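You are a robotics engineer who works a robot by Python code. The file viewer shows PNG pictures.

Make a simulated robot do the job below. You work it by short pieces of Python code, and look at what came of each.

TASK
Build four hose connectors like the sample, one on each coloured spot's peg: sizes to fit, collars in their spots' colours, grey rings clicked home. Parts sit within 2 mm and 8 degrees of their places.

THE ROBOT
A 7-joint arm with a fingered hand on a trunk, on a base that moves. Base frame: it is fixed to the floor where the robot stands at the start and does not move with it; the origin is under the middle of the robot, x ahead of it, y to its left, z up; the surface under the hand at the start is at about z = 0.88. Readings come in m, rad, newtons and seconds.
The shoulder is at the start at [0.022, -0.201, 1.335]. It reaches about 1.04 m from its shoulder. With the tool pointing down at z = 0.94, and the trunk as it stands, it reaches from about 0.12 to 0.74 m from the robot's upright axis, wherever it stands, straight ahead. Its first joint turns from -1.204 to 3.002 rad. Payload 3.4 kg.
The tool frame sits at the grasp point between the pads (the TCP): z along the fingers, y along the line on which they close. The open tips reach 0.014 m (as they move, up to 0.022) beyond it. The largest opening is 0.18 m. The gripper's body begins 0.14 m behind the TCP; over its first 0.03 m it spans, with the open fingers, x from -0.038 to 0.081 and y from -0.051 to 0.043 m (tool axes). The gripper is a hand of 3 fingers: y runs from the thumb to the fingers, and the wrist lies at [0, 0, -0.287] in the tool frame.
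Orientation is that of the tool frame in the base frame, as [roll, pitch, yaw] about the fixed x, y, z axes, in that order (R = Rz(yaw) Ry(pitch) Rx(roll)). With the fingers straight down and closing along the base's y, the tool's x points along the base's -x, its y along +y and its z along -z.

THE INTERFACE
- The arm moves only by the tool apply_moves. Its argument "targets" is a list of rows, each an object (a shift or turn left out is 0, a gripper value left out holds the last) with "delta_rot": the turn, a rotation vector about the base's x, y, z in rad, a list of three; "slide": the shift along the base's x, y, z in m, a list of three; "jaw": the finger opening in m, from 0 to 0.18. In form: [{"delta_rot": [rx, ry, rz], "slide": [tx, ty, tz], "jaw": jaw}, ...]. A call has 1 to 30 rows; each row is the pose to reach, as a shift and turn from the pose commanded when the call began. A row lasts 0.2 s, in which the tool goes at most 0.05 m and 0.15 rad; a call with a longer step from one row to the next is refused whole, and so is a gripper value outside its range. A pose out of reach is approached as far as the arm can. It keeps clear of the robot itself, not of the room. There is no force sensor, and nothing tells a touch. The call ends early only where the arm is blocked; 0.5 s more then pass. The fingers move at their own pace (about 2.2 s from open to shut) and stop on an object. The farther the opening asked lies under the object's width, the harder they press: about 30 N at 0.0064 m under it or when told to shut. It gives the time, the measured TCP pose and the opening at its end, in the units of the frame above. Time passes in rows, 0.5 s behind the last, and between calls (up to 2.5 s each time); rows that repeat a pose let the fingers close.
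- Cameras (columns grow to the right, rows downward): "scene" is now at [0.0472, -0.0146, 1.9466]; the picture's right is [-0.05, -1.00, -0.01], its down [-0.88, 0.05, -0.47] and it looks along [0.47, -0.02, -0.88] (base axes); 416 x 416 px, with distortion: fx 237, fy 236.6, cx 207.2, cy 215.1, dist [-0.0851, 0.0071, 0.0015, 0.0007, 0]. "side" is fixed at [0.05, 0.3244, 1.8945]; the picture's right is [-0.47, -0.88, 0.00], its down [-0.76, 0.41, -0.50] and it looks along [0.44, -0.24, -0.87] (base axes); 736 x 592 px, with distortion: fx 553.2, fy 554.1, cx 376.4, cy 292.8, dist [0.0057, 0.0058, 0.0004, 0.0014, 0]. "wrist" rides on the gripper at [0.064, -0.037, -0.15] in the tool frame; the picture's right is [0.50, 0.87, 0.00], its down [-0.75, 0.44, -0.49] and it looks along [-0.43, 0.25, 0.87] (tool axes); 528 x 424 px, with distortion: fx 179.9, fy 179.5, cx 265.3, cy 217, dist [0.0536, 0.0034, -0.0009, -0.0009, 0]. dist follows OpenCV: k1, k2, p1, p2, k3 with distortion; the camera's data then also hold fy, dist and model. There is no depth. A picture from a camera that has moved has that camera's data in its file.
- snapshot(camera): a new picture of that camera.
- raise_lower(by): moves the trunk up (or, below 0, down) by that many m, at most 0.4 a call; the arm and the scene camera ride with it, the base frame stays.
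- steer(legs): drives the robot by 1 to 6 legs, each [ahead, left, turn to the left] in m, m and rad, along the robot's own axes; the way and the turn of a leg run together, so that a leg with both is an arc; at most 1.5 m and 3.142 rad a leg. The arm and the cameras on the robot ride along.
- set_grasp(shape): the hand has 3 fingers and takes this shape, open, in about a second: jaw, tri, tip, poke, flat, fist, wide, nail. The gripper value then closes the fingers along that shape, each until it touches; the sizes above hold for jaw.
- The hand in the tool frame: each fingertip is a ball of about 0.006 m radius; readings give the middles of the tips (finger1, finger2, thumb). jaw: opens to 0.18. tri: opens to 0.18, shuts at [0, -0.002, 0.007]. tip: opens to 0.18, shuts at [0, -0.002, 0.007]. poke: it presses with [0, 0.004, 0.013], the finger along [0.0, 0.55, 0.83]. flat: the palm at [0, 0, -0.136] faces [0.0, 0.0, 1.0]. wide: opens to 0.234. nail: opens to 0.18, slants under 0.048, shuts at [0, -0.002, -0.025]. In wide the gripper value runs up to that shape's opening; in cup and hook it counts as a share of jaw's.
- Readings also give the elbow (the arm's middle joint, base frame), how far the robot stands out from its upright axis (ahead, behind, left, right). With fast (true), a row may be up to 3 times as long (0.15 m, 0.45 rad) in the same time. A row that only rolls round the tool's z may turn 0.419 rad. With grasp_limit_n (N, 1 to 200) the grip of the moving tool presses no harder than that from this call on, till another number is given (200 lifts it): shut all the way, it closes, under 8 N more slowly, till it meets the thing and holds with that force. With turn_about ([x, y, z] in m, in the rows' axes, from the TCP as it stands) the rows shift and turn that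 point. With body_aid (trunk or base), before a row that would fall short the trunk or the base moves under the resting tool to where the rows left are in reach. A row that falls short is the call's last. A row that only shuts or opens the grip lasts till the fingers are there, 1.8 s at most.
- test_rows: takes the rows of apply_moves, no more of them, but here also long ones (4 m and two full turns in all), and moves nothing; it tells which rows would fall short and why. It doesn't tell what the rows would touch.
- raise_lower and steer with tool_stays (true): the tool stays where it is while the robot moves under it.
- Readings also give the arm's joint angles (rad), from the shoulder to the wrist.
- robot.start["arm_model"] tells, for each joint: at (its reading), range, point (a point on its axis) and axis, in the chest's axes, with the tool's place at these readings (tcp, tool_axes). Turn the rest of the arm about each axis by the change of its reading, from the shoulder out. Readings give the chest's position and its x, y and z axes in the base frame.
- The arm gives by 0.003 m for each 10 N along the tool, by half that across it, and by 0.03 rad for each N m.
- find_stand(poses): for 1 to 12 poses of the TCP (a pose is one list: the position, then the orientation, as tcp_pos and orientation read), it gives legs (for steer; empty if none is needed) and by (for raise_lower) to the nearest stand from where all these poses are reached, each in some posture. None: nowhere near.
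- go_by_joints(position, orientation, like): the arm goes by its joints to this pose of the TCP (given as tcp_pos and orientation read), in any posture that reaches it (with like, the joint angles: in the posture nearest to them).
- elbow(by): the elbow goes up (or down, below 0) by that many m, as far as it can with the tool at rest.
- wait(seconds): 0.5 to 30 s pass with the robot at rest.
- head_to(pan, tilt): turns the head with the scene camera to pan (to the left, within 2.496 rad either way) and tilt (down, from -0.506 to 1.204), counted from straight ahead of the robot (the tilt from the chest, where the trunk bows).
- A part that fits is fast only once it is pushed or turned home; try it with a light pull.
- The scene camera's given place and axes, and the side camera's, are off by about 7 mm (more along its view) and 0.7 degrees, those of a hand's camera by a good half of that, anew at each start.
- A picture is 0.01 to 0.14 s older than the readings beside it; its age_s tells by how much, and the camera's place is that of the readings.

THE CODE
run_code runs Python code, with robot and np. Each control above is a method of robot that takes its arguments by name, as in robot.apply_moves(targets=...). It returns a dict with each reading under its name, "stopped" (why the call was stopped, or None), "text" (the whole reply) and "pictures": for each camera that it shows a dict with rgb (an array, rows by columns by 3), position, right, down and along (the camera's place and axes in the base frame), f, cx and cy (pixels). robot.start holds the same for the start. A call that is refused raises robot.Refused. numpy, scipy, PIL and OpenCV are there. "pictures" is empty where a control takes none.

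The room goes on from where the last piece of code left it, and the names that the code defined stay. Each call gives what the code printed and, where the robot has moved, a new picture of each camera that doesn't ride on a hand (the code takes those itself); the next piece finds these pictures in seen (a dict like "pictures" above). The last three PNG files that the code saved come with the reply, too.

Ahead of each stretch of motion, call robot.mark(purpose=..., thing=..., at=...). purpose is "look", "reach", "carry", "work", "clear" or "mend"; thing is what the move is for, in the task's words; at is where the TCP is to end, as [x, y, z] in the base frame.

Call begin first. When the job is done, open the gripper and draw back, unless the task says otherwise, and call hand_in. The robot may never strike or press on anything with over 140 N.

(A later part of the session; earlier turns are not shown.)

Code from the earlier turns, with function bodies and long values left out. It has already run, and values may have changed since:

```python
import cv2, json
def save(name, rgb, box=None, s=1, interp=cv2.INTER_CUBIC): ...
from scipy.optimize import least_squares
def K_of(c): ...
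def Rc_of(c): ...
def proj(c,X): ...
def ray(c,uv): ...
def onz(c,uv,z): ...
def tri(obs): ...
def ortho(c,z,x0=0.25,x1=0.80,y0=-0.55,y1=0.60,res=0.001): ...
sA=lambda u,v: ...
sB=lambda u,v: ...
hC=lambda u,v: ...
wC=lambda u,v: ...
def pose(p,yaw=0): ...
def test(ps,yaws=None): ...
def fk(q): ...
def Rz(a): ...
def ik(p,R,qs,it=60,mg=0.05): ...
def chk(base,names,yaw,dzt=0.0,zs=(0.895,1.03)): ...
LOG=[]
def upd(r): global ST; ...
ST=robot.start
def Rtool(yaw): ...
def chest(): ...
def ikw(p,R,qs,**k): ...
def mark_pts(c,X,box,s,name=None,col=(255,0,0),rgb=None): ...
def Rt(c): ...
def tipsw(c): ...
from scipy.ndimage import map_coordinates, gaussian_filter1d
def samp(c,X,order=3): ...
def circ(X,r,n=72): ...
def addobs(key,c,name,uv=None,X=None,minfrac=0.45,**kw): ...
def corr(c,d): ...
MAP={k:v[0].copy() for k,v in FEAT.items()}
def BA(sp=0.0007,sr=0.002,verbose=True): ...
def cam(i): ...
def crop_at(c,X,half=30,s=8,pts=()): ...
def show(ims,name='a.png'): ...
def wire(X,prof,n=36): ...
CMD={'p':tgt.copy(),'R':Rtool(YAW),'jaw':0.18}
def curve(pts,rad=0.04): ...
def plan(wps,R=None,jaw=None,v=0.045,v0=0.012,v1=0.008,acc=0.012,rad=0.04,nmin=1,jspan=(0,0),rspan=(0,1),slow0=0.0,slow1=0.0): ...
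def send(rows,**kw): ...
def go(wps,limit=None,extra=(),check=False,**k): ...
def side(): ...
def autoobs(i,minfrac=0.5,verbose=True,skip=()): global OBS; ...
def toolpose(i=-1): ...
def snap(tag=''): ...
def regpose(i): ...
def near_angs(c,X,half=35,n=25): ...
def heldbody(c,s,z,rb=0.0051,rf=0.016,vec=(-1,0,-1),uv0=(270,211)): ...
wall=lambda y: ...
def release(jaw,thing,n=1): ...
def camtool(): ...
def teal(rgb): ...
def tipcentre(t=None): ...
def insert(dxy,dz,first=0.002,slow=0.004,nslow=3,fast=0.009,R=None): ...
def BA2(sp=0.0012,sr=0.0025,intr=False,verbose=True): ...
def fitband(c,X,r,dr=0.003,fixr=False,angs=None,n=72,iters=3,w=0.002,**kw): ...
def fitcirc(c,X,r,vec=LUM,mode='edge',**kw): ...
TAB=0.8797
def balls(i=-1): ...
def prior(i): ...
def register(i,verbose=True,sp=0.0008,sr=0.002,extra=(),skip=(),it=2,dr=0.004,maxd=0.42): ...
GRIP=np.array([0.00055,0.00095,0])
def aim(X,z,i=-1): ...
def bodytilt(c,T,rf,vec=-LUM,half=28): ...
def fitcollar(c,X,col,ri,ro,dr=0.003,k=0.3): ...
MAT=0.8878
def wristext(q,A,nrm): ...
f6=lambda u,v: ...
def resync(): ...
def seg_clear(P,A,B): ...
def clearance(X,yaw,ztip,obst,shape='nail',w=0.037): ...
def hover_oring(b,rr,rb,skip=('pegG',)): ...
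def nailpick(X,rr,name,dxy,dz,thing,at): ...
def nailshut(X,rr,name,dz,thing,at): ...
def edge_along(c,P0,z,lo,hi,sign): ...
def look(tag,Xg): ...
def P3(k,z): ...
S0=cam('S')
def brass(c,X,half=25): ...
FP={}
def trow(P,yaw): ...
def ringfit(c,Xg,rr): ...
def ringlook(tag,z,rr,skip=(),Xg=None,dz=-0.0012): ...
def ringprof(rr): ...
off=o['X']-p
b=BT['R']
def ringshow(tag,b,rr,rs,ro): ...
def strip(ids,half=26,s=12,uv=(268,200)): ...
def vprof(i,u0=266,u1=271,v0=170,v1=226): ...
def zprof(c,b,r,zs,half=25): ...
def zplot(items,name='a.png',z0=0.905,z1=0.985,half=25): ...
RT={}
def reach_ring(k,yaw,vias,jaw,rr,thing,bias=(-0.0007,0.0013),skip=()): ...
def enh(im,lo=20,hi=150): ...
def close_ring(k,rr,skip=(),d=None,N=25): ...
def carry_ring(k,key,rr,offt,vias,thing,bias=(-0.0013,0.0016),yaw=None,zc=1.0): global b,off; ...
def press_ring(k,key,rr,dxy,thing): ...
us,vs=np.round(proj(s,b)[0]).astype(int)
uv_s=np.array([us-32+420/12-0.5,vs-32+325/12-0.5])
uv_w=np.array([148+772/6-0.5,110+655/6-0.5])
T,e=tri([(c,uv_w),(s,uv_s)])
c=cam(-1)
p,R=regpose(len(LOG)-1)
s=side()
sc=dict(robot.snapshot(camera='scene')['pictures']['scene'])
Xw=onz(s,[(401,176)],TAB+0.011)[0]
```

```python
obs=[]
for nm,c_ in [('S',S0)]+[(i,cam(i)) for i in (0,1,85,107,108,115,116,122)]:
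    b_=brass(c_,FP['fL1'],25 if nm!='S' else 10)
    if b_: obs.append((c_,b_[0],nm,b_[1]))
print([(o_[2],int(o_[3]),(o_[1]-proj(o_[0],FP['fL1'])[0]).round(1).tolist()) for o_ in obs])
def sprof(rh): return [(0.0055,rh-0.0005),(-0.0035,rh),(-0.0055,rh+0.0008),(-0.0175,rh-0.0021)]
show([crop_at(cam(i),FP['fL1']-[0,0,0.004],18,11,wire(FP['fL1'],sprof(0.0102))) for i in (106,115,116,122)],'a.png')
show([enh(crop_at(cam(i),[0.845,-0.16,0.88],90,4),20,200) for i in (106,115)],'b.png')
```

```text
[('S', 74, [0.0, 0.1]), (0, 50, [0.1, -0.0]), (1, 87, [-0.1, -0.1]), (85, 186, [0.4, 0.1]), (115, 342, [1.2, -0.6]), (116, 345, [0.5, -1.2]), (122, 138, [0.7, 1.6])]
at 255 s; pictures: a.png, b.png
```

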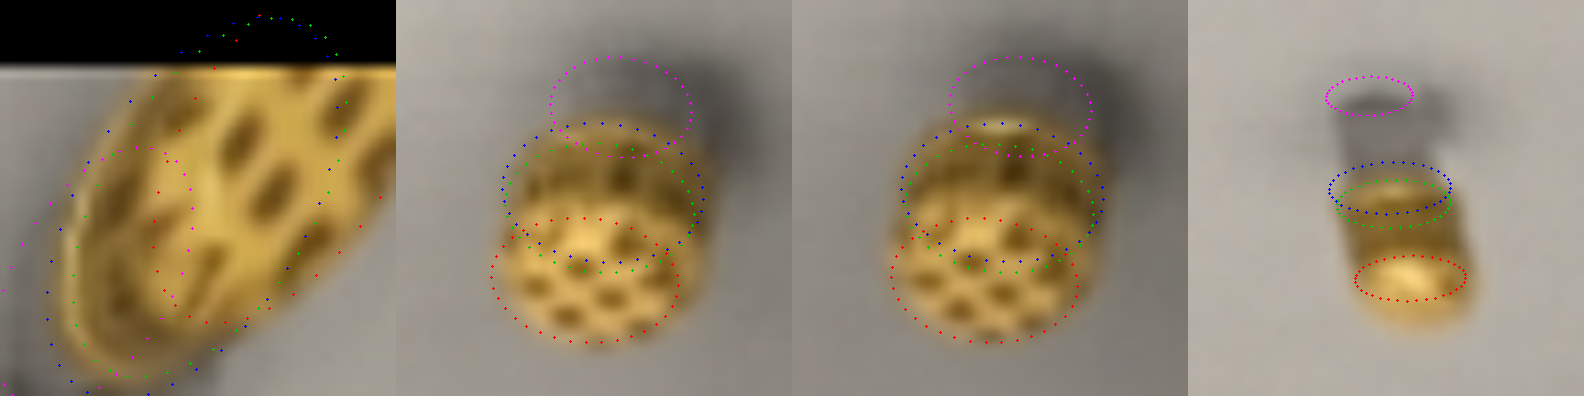

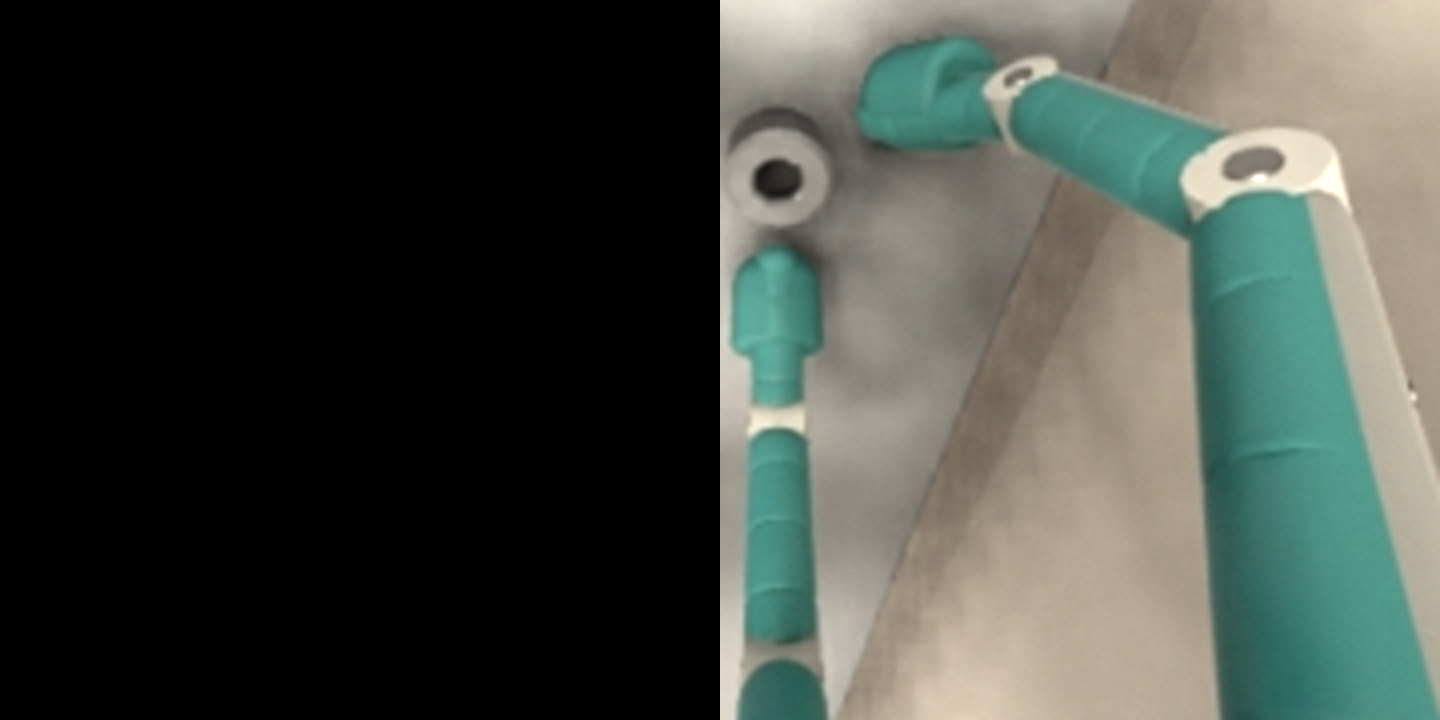

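```python
FP['fL1']=np.array([0.7177,-0.2097,0.8972])
ZF=0.0255
def brassmask(c):
    im=c['rgb'].astype(float); return (im[...,0]-im[...,2])/(im.sum(-1)+30)
def reach_str(k,yaw,vias,jaw,rh,thing,surf,bias=(-0.0005,0.0014),skip=(),zapp=0.955,zstop=None):
    X=FP[k]; a=np.r_[X[:2]-np.array(bias)-(Rtool(np.radians(yaw))@GRIP)[:2],surf+ZF]
    robot.mark(purpose='reach',thing=thing,at=list(map(float,a)))
    if zstop is not None: a[2]=zstop
    go([np.array(v_,float) for v_ in vias]+[np.r_[a[:2],zapp],a],R=Rtool(np.radians(yaw)),jaw=jaw,jspan=(0.15,1),rspan=(0.12,0.75),v=0.048,v0=0.012,v1=0.005,acc=0.01,rad=0.035,check=True,limit=30)
    c=snap('at '+k); register(-1,skip=skip); c=cam(-1); p,R=regpose(len(LOG)-1)
    return c,p,R
c,p,R=reach_str('fL1',245,[np.r_[CMD['p'][:2],0.965],[0.68,-0.1,0.975]],0.040,0.0102,'large strainer',TAB)
show([enh(crop_at(c,FP['fL1'],30,12,wire(FP['fL1'],sprof(0.0102))),10,220),enh(crop_at(c,[0.848,-0.165,0.888],45,8),20,200)],'a.png')
save('b.png',c['rgb'],s=2.5)
```

```text
t 259.2 n 15 cmd [ 0.7171 -0.2112  0.9052] err mm [-0.  1.  0.] mrad [-2.  1. -2.] w 0.0401 tips [[22.5, 13.1, 7.0], [-23.0, 13.3, 7.5], [-0.4, -26.9, 7.2]]
reg 123 {} rms px 0.00 true-cmd [-0.7  1.   0.3] [-2.3  0.6 -4. ]
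at 259 s; pictures: scene, side, a.png, b.png
```

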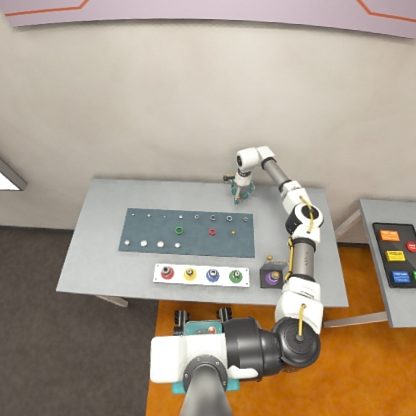

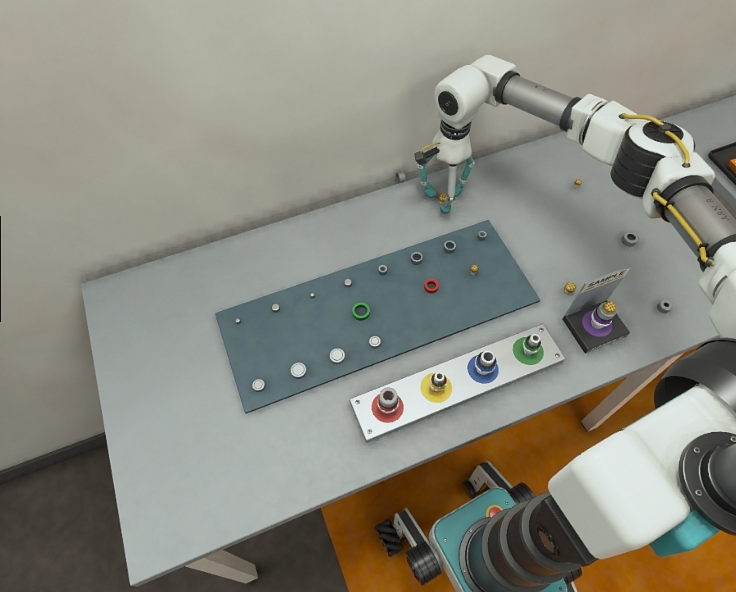

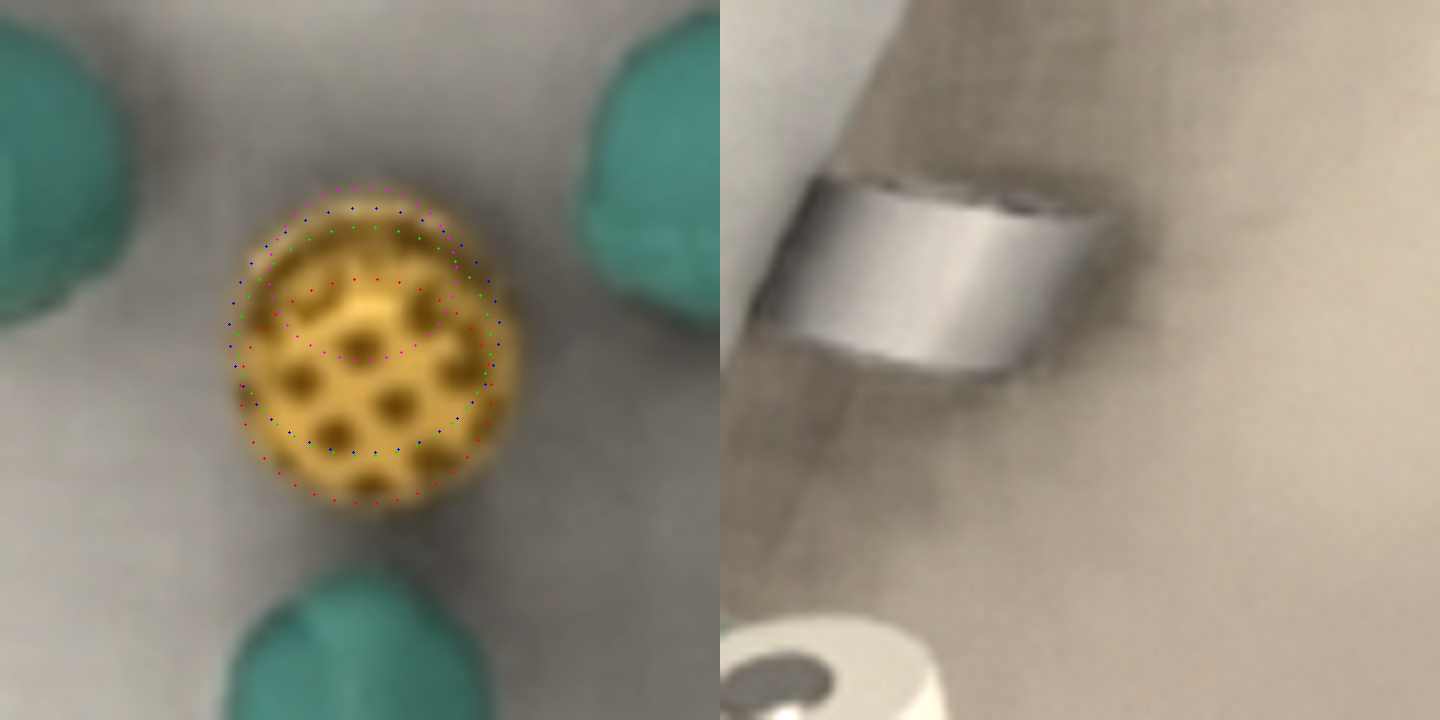

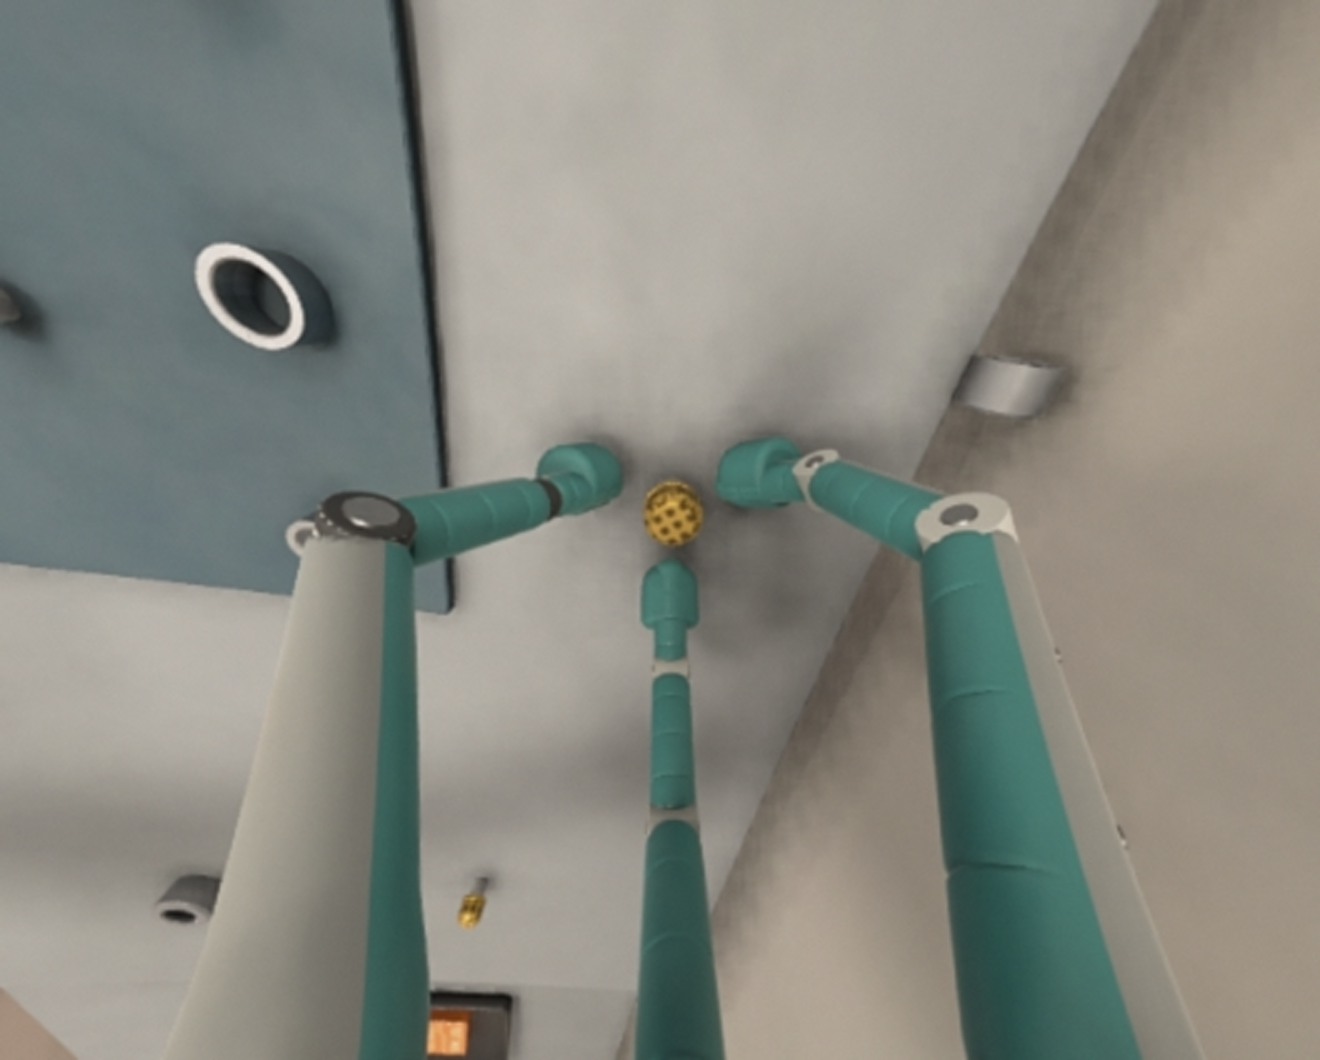

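```python
def brass_edge(c,X,rmax):
    """outline points (px) of the brass blob round X"""
    u0=proj(c,X)[0]; b_=brass(c,X,int(rmax)); 
    if b_: u0=b_[0]
    im=c['rgb'].astype(np.float32); m=(im[...,0]-im[...,2])/(im.sum(-1)+30)
    lin=(im[...,0]-im[...,2])
    ts=np.arange(0,rmax,0.1); pts=[]
    for a in np.linspace(0,2*np.pi,60,endpoint=False):
        U=u0+ts[:,None]*[np.cos(a),np.sin(a)]
        if U.min()<1 or U[:,0].max()>im.shape[1]-2 or U[:,1].max()>im.shape[0]-2: continue
        v=cv2.remap(m,U[None,:,0].astype(np.float32),U[None,:,1].astype(np.float32),cv2.INTER_LINEAR)[0]
        k=np.argmax(v<0.075)
        if k<5: continue
        lo=v[min(k+15,len(v)-1)]; hi=v[max(k-25,0)]
        if lo<-0.02 or lo>0.06: continue
        th=0.5*(hi+max(lo,0.02)); j=k
        while j>0 and v[j]<th: j-=1
        pts.append(U[j])
    return np.array(pts)
def sil_res(c,X,prof,pts,tilt=(0,0)):
    P=np.vstack([circ(np.r_[X[0]+tilt[0]*dz,X[1]+tilt[1]*dz,X[2]+dz],r,48) for dz,r in prof]); uv=proj(c,P).astype(np.float32)
    hull=cv2.convexHull(uv)[:,0,:].astype(float); e=np.roll(hull,-1,0)-hull; n=np.c_[e[:,1],-e[:,0]]; n/=np.linalg.norm(n,axis=1)[:,None]+1e-12
    if ((hull.mean(0)-hull)*n).sum(1).mean()>0: n=-n
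    return ((pts[:,None,:]-hull[None])*n[None]).sum(-1).max(1)
def hprof(q): # heights over the stem's foot
    z0,rf,rb,z1,z2=q; return [(z0,rf),(z0+0.0015,rf),(z1,rb),((z1+2*z2)/3,rb*0.75),(z2,rb*0.25)]
V=[(cam(i),'fL1') for i in (123,115,116)]+[(cam(i),'fL2') for i in (7,9,10,17,51,106,107)]
E=[]
for c_,k in V:
    pix=np.linalg.norm(FP[k]-c_['position'])/c_['f']; pts=brass_edge(c_,FP[k],0.035/pix if k=='fL2' else 0.024/pix); E.append(pts); print(len(pts),end=' ')
def f(x):
    out=[]
    for j,((c_,k),pts) in enumerate(zip(V,E)):
        if len(pts)<20: continue
        out.append(sil_res(c_,np.r_[FP[k][:2]+x[5+2*j:7+2*j]+(x[-4:-2] if k=='fL1' else x[-2:]),TAB],hprof(x[:5]),pts))
    out.append(x[5:-4]/0.0006*2)
    return np.concatenate(out)
x0=np.r_[0.012,0.0116,0.011,0.021,0.024,np.zeros(2*len(V)+4)]
o=least_squares(f,x0,loss='soft_l1',f_scale=0.4,x_scale=0.001,diff_step=None,jac=lambda x:np.array([(f(x+1e-4*e_)-f(x-1e-4*e_))/2e-4 for e_ in np.eye(len(x))]).T)
print(o.x.round(4),np.sqrt(np.mean(o.fun**2))); QL=o.x[:5].copy()
Xf=np.r_[FP['fL1'][:2]+o.x[5:7]+o.x[-4:-2],TAB]; print(Xf,R.T@(Xf-p))
show([enh(crop_at(c_,FP[k],22,9,wire(np.r_[FP[k][:2]+o.x[5+2*j:7+2*j]+(o.x[-4:-2] if k=='fL1' else o.x[-2:]),TAB],hprof(QL)+[(0,0.0081)])),10,220) for j,(c_,k) in enumerate(V) if j in (0,1,3,7)],'a.png')
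```

```text
60 60 60 60 56 49 46 60 60 0 [ 0.0111  0.0108  0.0107  0.0224  0.0266  0.0001 -0.0001  0.     -0.0001
 -0.0007  0.0006 -0.0007  0.0012 -0.0006  0.0001  0.0005  0.0001  0.0005
 -0.0004  0.     -0.0001 -0.     -0.0001  0.     -0.      0.0005  0.001
  0.0001  0.0001] 0.3778675657316659
[ 0.71832855 -0.20878513  0.8797    ] [0.0021274  0.00111272 0.02577056]
at 259 s; pictures: a.png
```

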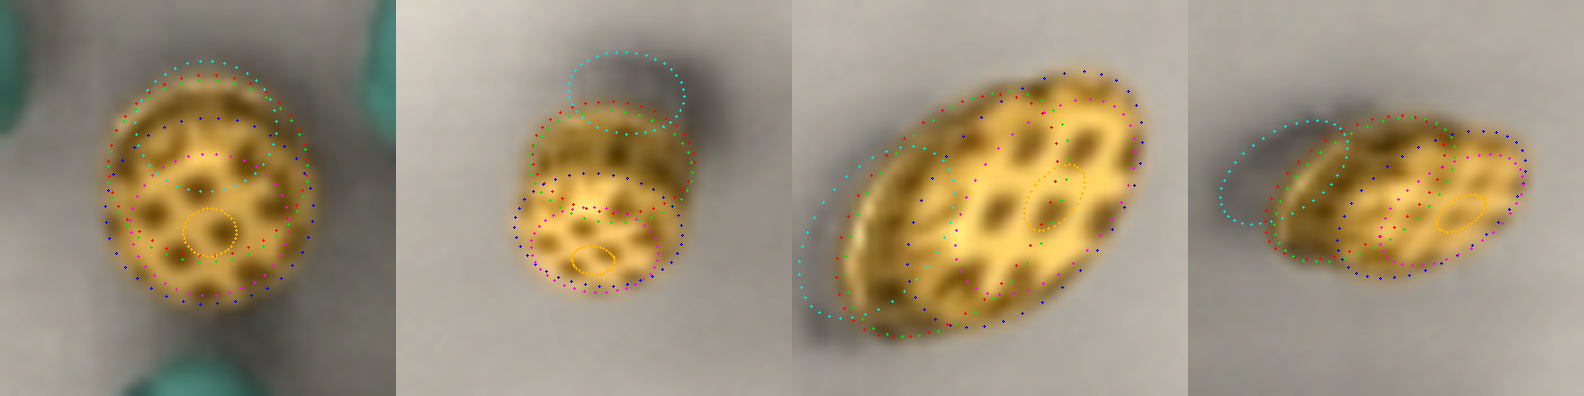

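```python
def strfit(c,Xg,Q,rmax=0.024):
    pix=np.linalg.norm(Xg-c['position'])/c['f']; pts=brass_edge(c,Xg+[0,0,0.018],rmax/pix)
    f=lambda x: sil_res(c,np.r_[x,Xg[2]],hprof(Q),pts)
    o=least_squares(f,Xg[:2],loss='soft_l1',f_scale=0.4,x_scale=0.001,jac=lambda x:np.array([(f(x+1e-4*e_)-f(x-1e-4*e_))/2e-4 for e_ in np.eye(2)]).T)
    return np.r_[o.x,Xg[2]],len(pts),float(np.sqrt(np.mean(o.fun**2)))
GS=np.array([0.0009,0.0013,0])
def close_str(k,Xf,Q,rs,skip=(),N=5):
    p,R=regpose(len(LOG)-1); d=Xf-(p+R@GS); d[2]=0; print('shift',(d*1000).round(1))
    rows=[{'jaw':0.0}] if np.linalg.norm(d)<0.0006 else [{'slide':list(map(float,d))},{'slide':list(map(float,d))},{'slide':list(map(float,d)),'jaw':0.0}]
    send(rows,grasp_limit_n=N)
    c=snap('closed '+k); register(-1,skip=skip); c=cam(-1); p,R=regpose(len(LOG)-1)
    X2,n,rms=strfit(c,Xf,Q); offt=R.T@(X2-p); print('held',X2.round(4),n,round(rms,2),'moved',((X2-Xf)*1000).round(1),'tool',(offt*1000).round(1),tipcentre())
    ww=wire(X2,hprof(Q)[:3]+[(0,rs)])
    show([enh(crop_at(c,X2+[0,0,.018],26,14),10,200),enh(crop_at(c,X2+[0,0,.018],26,14,ww),10,200)],'a.png'); return offt
offt=close_str('fL1',Xf,QL,0.0081)
```

```text
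shift [0.3 1.1 0. ]
t 261.0 n 3 cmd [ 0.7174 -0.2101  0.9052] err mm [-1.3  2.1  0.6] mrad [-2.  1. -2.] w 0.0195 tips [[13.0, 8.5, 6.1], [-12.4, 7.4, 6.6], [-0.1, -15.5, 7.2]]
reg 124 {} rms px 0.00 true-cmd [-1.   2.7  0.7] [-1.9  1.5 -3.7]
held [ 0.7174 -0.2061  0.8797] 32 0.49 moved [-0.9  2.7  0. ] tool [ 1.7  0.3 26.2] (array([ 0.00065898, -0.00033907,  0.00663333]), np.float64(0.015179920060554583))
at 261 s; pictures: scene, side, a.png
```

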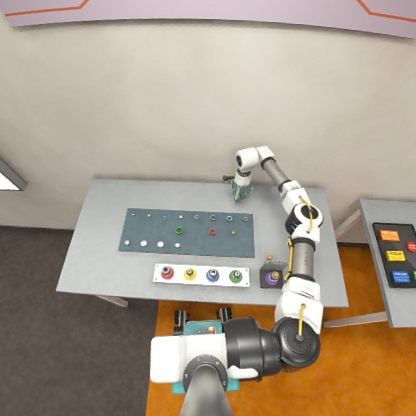

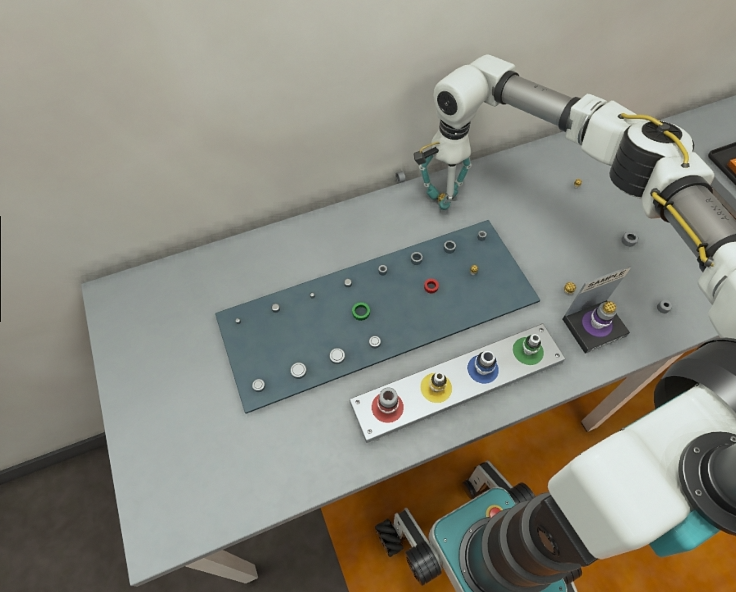

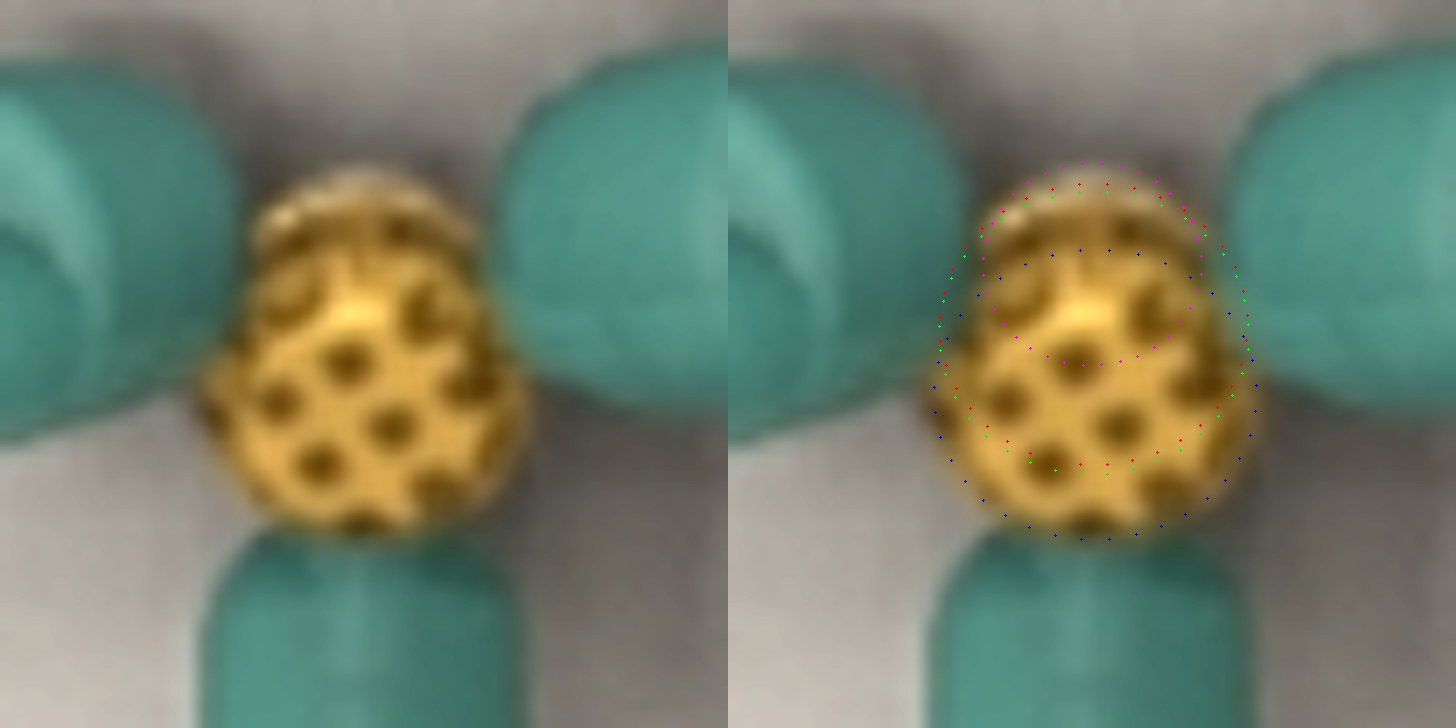

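```python
def carry_str(k,key,Q,rs,offt,vias,thing,bias=(-0.0014,0.0016),yaw=None,zc=1.012):
    global off,b
    Rn=CMD['R'] if yaw is None else Rtool(np.radians(yaw))
    off=Rn@offt; b=RT[key]; h=np.r_[b[:2]-off[:2]-np.array(bias),b[2]+0.005-off[2]]
    robot.mark(purpose='carry',thing=thing,at=[float(h[0]),float(h[1]),float(h[2]-0.016)])
    go([np.array(v_,float) for v_ in vias]+[np.r_[h[:2],zc],h],R=Rn,rspan=(0.15,0.8),v=0.048,v0=0.012,v1=0.005,acc=0.01,rad=0.04,check=True)
    c=snap(k+' over '+key); register(-1); c=cam(-1); p,R=regpose(len(LOG)-1); s=side()
    off=R@offt; F_=p+off
    print('foot',F_.round(4),'ring',b.round(4),'diff mm',((b-F_)*1000).round(1),tipcentre())
    ww=[np.vstack(wire(F_,hprof(Q)[0:3:2])),circ(F_,rs,36),np.vstack(wire(b,[(-0.0018,rs+0.0077),(-0.0155,rs+0.0077)])),circ(b,rs+0.001,36)]
    show([enh(crop_at(c,F_+[0,0,0.005],28,14),10,200),enh(crop_at(c,F_+[0,0,0.005],28,14,ww),10,200)],'a.png')
    show([crop_at(s,F_+[0,0,0.005],14,25),crop_at(s,F_+[0,0,0.005],14,25,ww)],'b.png'); return F_
F_=carry_str('fL1','R',QL,0.0081,offt,[np.r_[CMD['p'][:2],0.98],[0.38,0.115,1.012]],'large strainer')
```

```text
t 265.5 n 16 cmd [0.3353 0.1426 0.9905] err mm [-1.   2.9  0.2] mrad [ 0.  1. -2.] w 0.0201 tips [[13.0, 8.5, 6.1], [-12.4, 7.4, 6.6], [0.0, -15.4, 6.9]]
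reg 125 {'pegR': 0.54, 'pegY': 0.39, 'pegB': 0.46, 'disc1': 1.0, 'disc2': 1.0} rms px 0.14 true-cmd [-3.3  2.2  0.1] [-1.8  2.2 -7.2]
foot [0.333  0.1461 0.9644] ring [0.3349 0.1456 0.9593] diff mm [ 1.9 -0.5 -5.1] (array([ 0.00065604, -0.00027128,  0.00653333]), np.float64(0.015142940777183034))
at 265 s; pictures: scene, side, a.png, b.png
```

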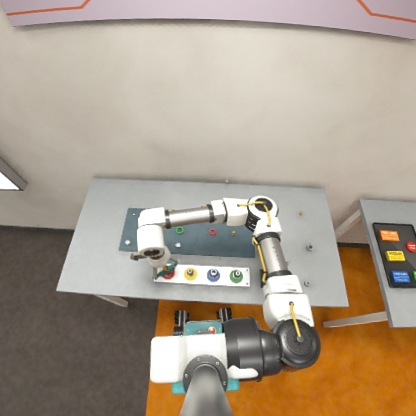

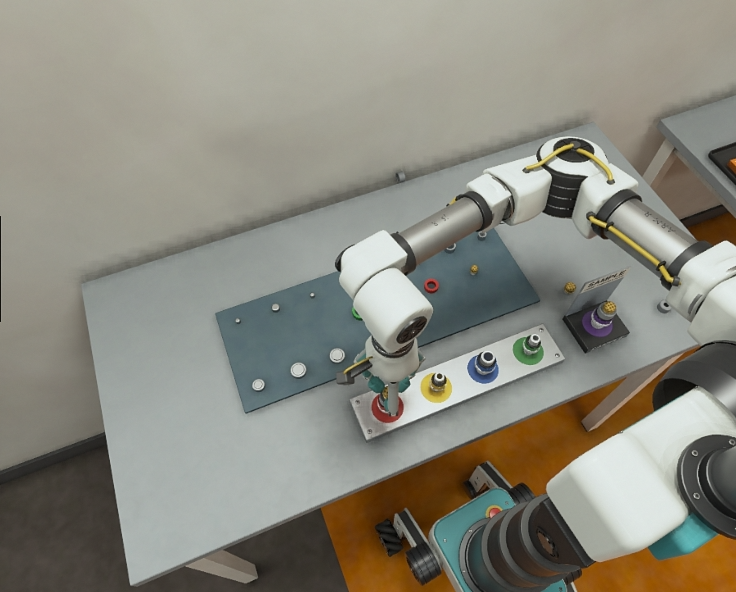

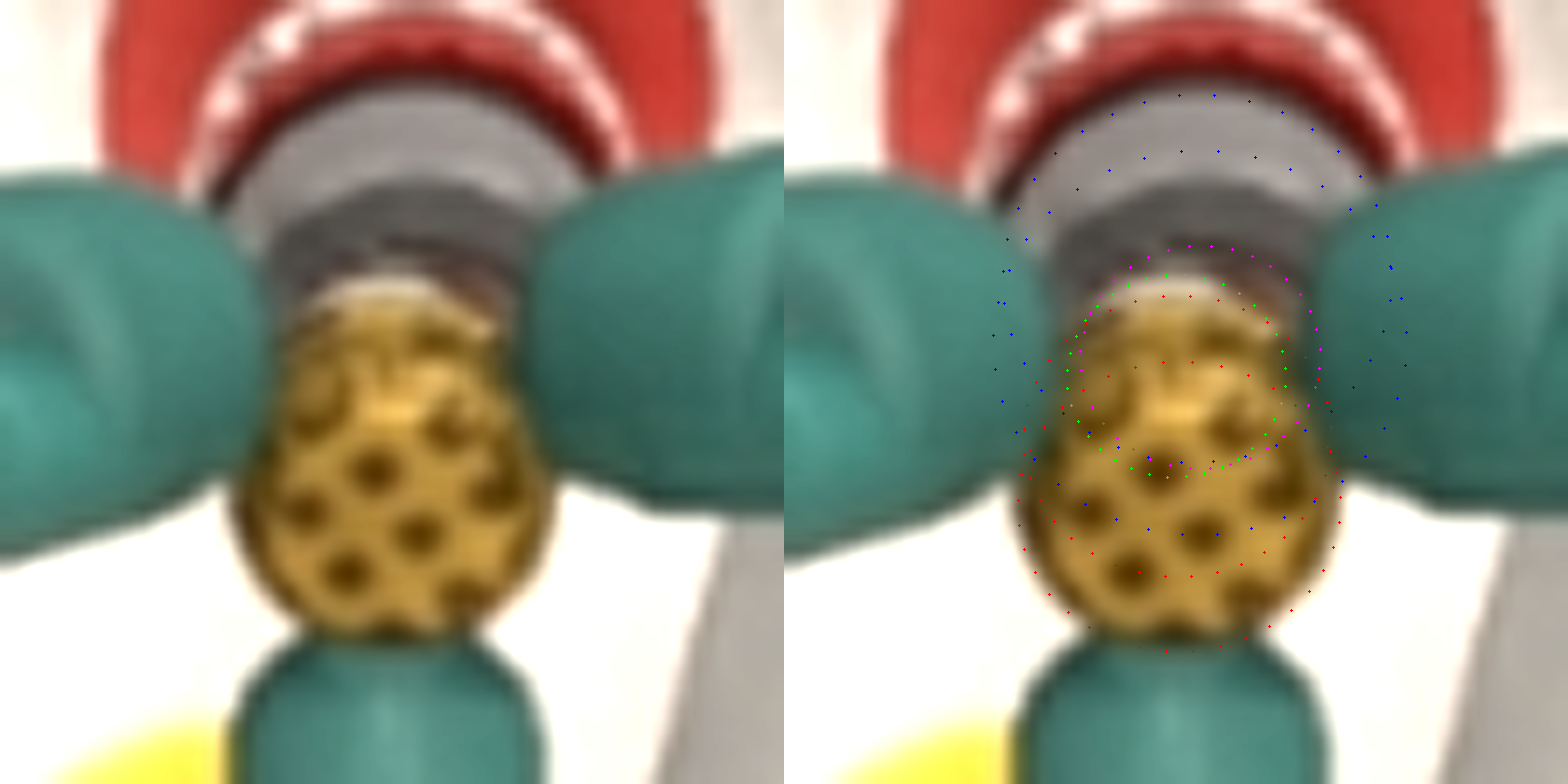

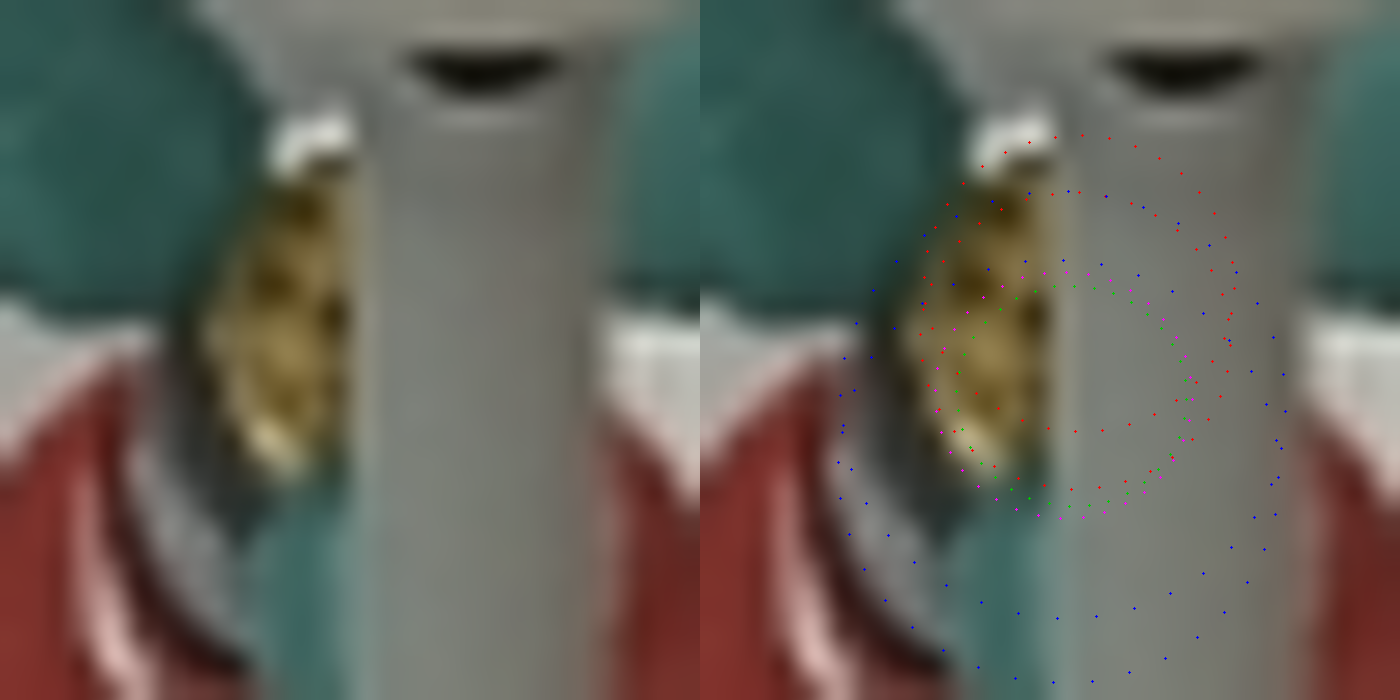

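```python
def strlook(tag,Q,rs,offt):
    global off
    c=snap(tag); register(-1); c=cam(-1); p,R=regpose(len(LOG)-1); s=side()
    off=R@offt; F_=p+off
    X2,n,rms=strfit(c,F_,Q)
    print('foot',F_.round(4),'fit',X2.round(4),n,round(rms,2),'ring',b.round(4),'diff mm',((b-F_)*1000).round(1),'lag',round((p[2]-CMD['p'][2])*1000,1),tipcentre())
    ww=[np.vstack(wire(F_,hprof(Q)[0:3:2])),circ(F_,rs,36),np.vstack(wire(b,[(-0.0018,rs+0.0077),(-0.0155,rs+0.0077)])),circ(b,rs+0.001,36)]
    show([enh(crop_at(c,F_+[0,0,0.005],28,14),10,200),enh(crop_at(c,F_+[0,0,0.005],28,14,ww),10,200)],'a.png'); return F_,X2
send([{'slide':[0.0014,-0.0009,-0.0015]},{'slide':[0.0014,-0.0009,-0.0035]}])
F_,X2=strlook('fL1 at hole',QL,0.0081,offt)
```

```text
t 266.2 n 2 cmd [0.3367 0.1417 0.987 ] err mm [-1.6  3.1 -0.5] mrad [ 0.  1. -4.] w 0.0201 tips [[13.0, 8.5, 6.1], [-12.4, 7.4, 6.6], [0.0, -15.4, 6.9]]
reg 126 {'pegR': 0.53, 'pegY': 0.43, 'pegB': 0.5, 'disc1': 1.0, 'disc2': 1.0} rms px 0.16 true-cmd [-2.4  2.2 -0.1] [-1.7  0.7 -7.9]
foot [0.3353 0.1452 0.9607] fit [0.3351 0.1463 0.9607] 34 0.88 ring [0.3349 0.1456 0.9593] diff mm [-0.4  0.4 -1.4] lag -0.1 (array([ 0.00065604, -0.00027128,  0.00653333]), np.float64(0.015142940777183034))
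at 266 s; pictures: scene, side, a.png
```

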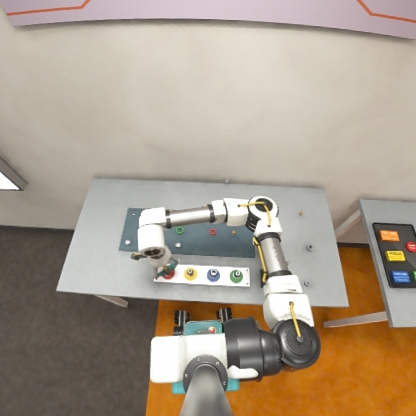

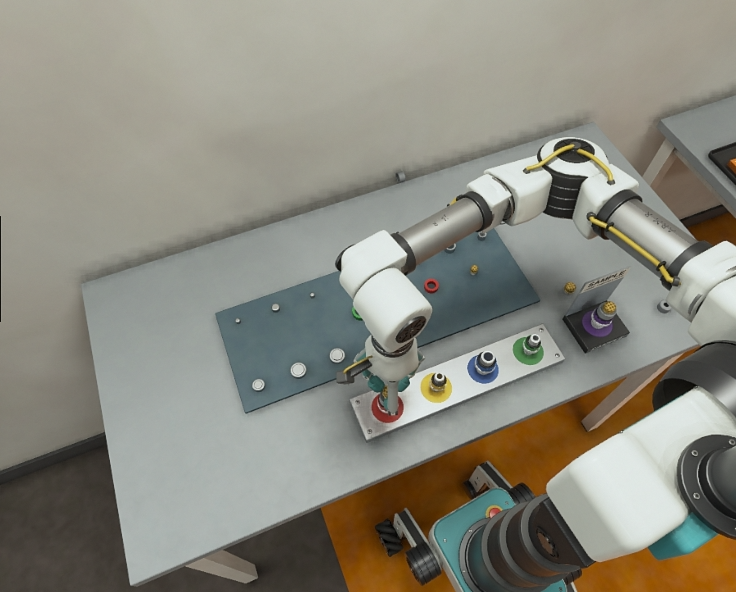

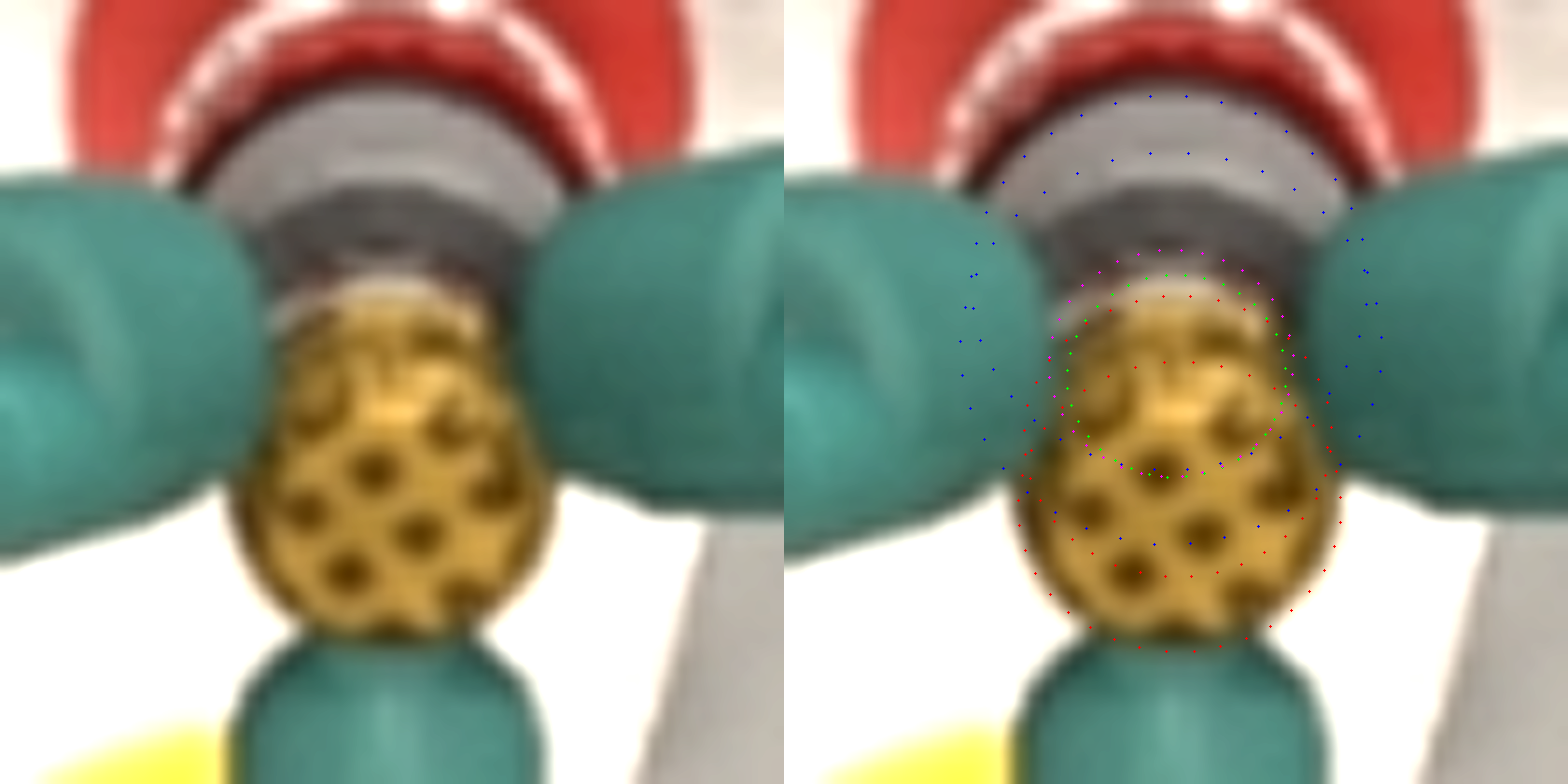

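```python
insert((-0.0002,-0.0006),0.0128,first=0.001,slow=0.0025,nslow=2)
F_,X2=strlook('fL1 down',QL,0.0081,offt)
```

```text
t 267.6 n 5 cmd [0.3365 0.1411 0.9742] err mm [-1.1  2.3  1. ] mrad [ 0.  1. -2.] w 0.0204 tips [[14.4, 8.3, 6.6], [-11.8, 6.3, 7.1], [0.2, -16.3, 6.4]]
reg 127 {'pegR': 0.51, 'pegY': 0.46, 'pegB': 0.46, 'disc1': 1.0, 'disc2': 1.0} rms px 0.17 true-cmd [-2.2  2.   1.2] [-1.5 -0.4 -7. ]
foot [0.3353 0.1444 0.9492] fit [0.3352 0.1454 0.9492] 32 0.45 ring [0.3349 0.1456 0.9593] diff mm [-0.4  1.2 10.1] lag 1.2 (array([ 0.00192579, -0.00089781,  0.0067    ]), np.float64(0.015498571968574234))
at 268 s; pictures: scene, side, a.png
```

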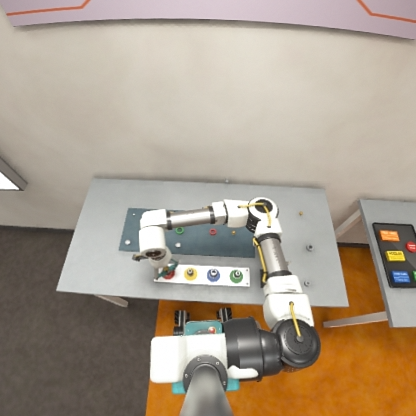

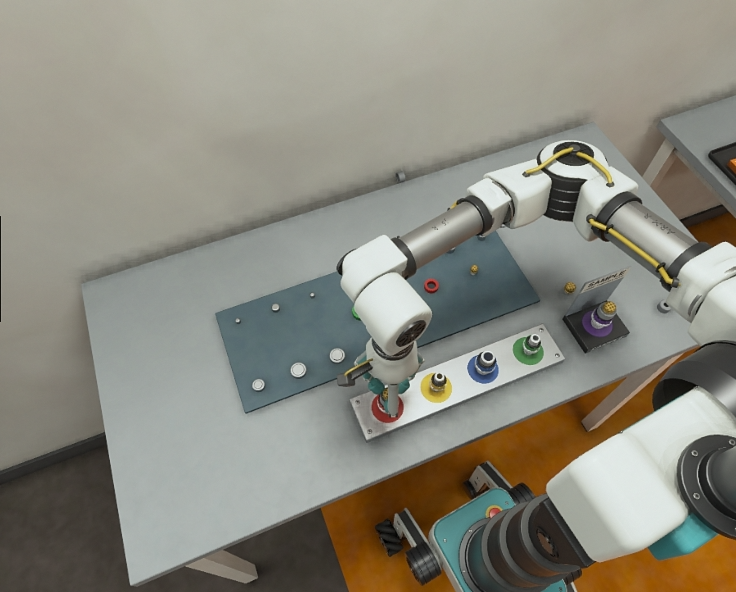

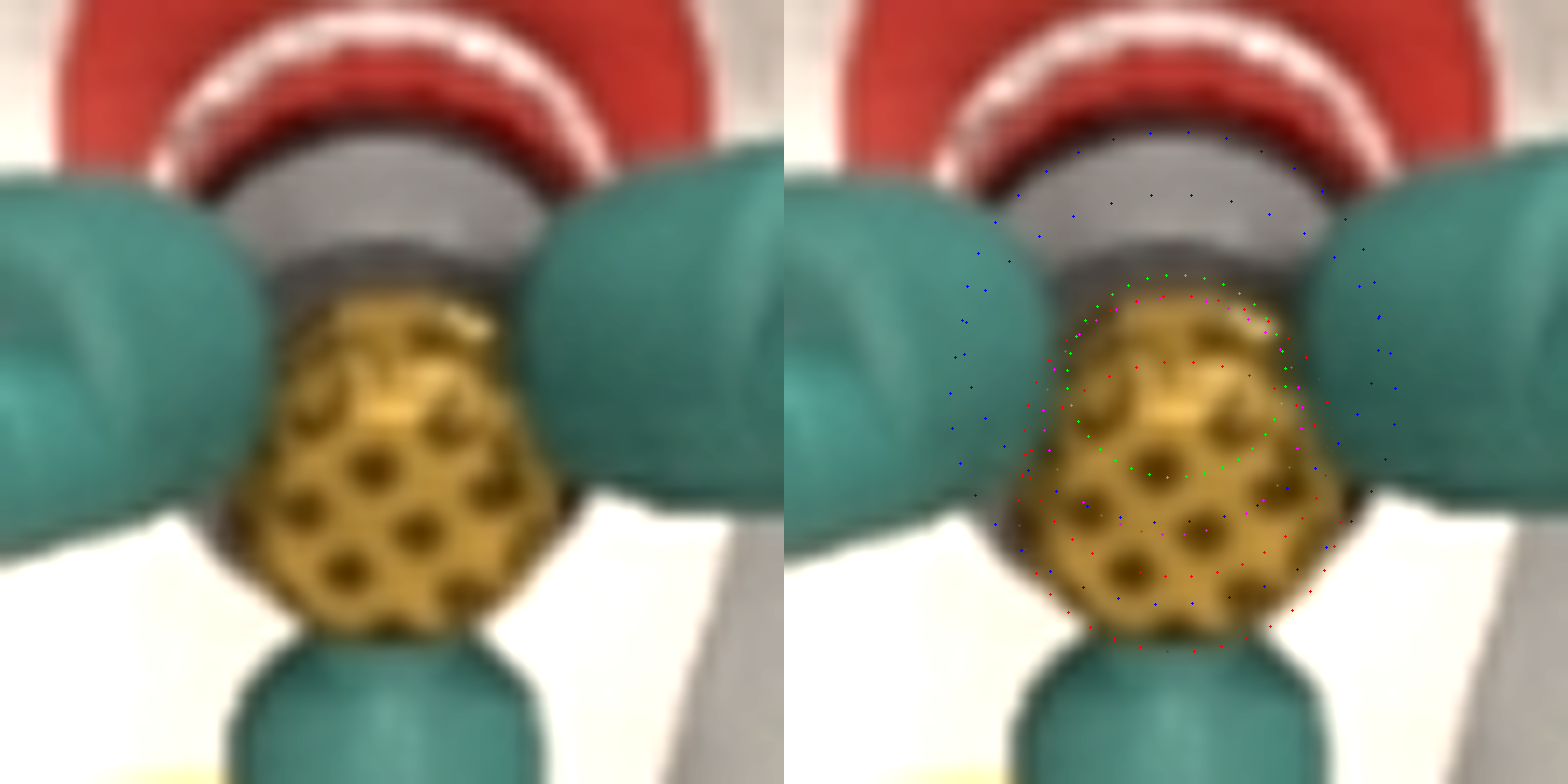

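```python
release(0.038,'large strainer')
c=snap('fL1 released'); register(-1); c=cam(-1); s=side(); p,R=regpose(len(LOG)-1)
X2,n,rms=strfit(c,np.r_[b[:2],0.9485],QL); print(X2,n,rms)
ww=[np.vstack(wire(np.r_[b[:2],0.9485],hprof(QL)[0:3:2])),np.vstack(wire(b,[(-0.0018,0.0158),(-0.0155,0.0158)]))]
show([enh(crop_at(c,b,32,12,ww),10,200),crop_at(s,b,16,24,ww)],'a.png')
# the ring in the gap: table edge and ring pose from picture 123 and the side camera
c3=cam(123); im=c3['rgb'].astype(float)
def edge_pts(c_,ys,x_of,half=0.012):
    out=[]
    for y in ys:
        xs=x_of(y)+np.linspace(-half,half,97); v,ok=samp(c_,np.c_[xs,np.full(97,y),np.full(97,TAB)])
        if not ok.all(): continue
        g=gaussian_filter1d(v[:,2],2); d=np.gradient(g); j=np.argmin(d[3:-3])+3
        if d[j]<-0.8: out.append((xs[j],y,d[j]))
    return np.array(out)
for nm,c_ in (('123',c3),('124',cam(124)),('115',cam(115)),('side',s)):
    E_=edge_pts(c_,np.r_[np.arange(-0.36,-0.25,0.01),np.arange(-0.15,-0.04,0.01)],lambda y:0.096*y+0.854)
    print(nm,len(E_),np.round((E_[:,0]-(0.096*E_[:,1]+0.854))*1000,1) if len(E_) else '')
```

```text
t 268.9 n 1 cmd [0.3365 0.1411 0.9742] err mm [-1.   0.8 -1.8] mrad [-2.  1. -2.] w 0.0396 tips [[21.6, 13.4, 7.3], [-22.6, 12.4, 7.4], [-0.3, -25.8, 6.5]]
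reg 128 {'pegR': 0.49, 'pegY': 0.42, 'pegB': 0.46, 'disc1': 1.0, 'disc2': 1.0} rms px 0.15 true-cmd [-2.1  1.4 -0.4] [-2.1  2.1 -7.3]
[0.33493644 0.14572392 0.9485    ] 60 0.565073722499652
123 1 [-2.2]
124 4 [10.5  5.2  0.2 -2. ]
115 4 [ 1.2 -2.   0.2 -9.2]
side 1 [-10.2]
at 269 s; pictures: scene, side, a.png
```

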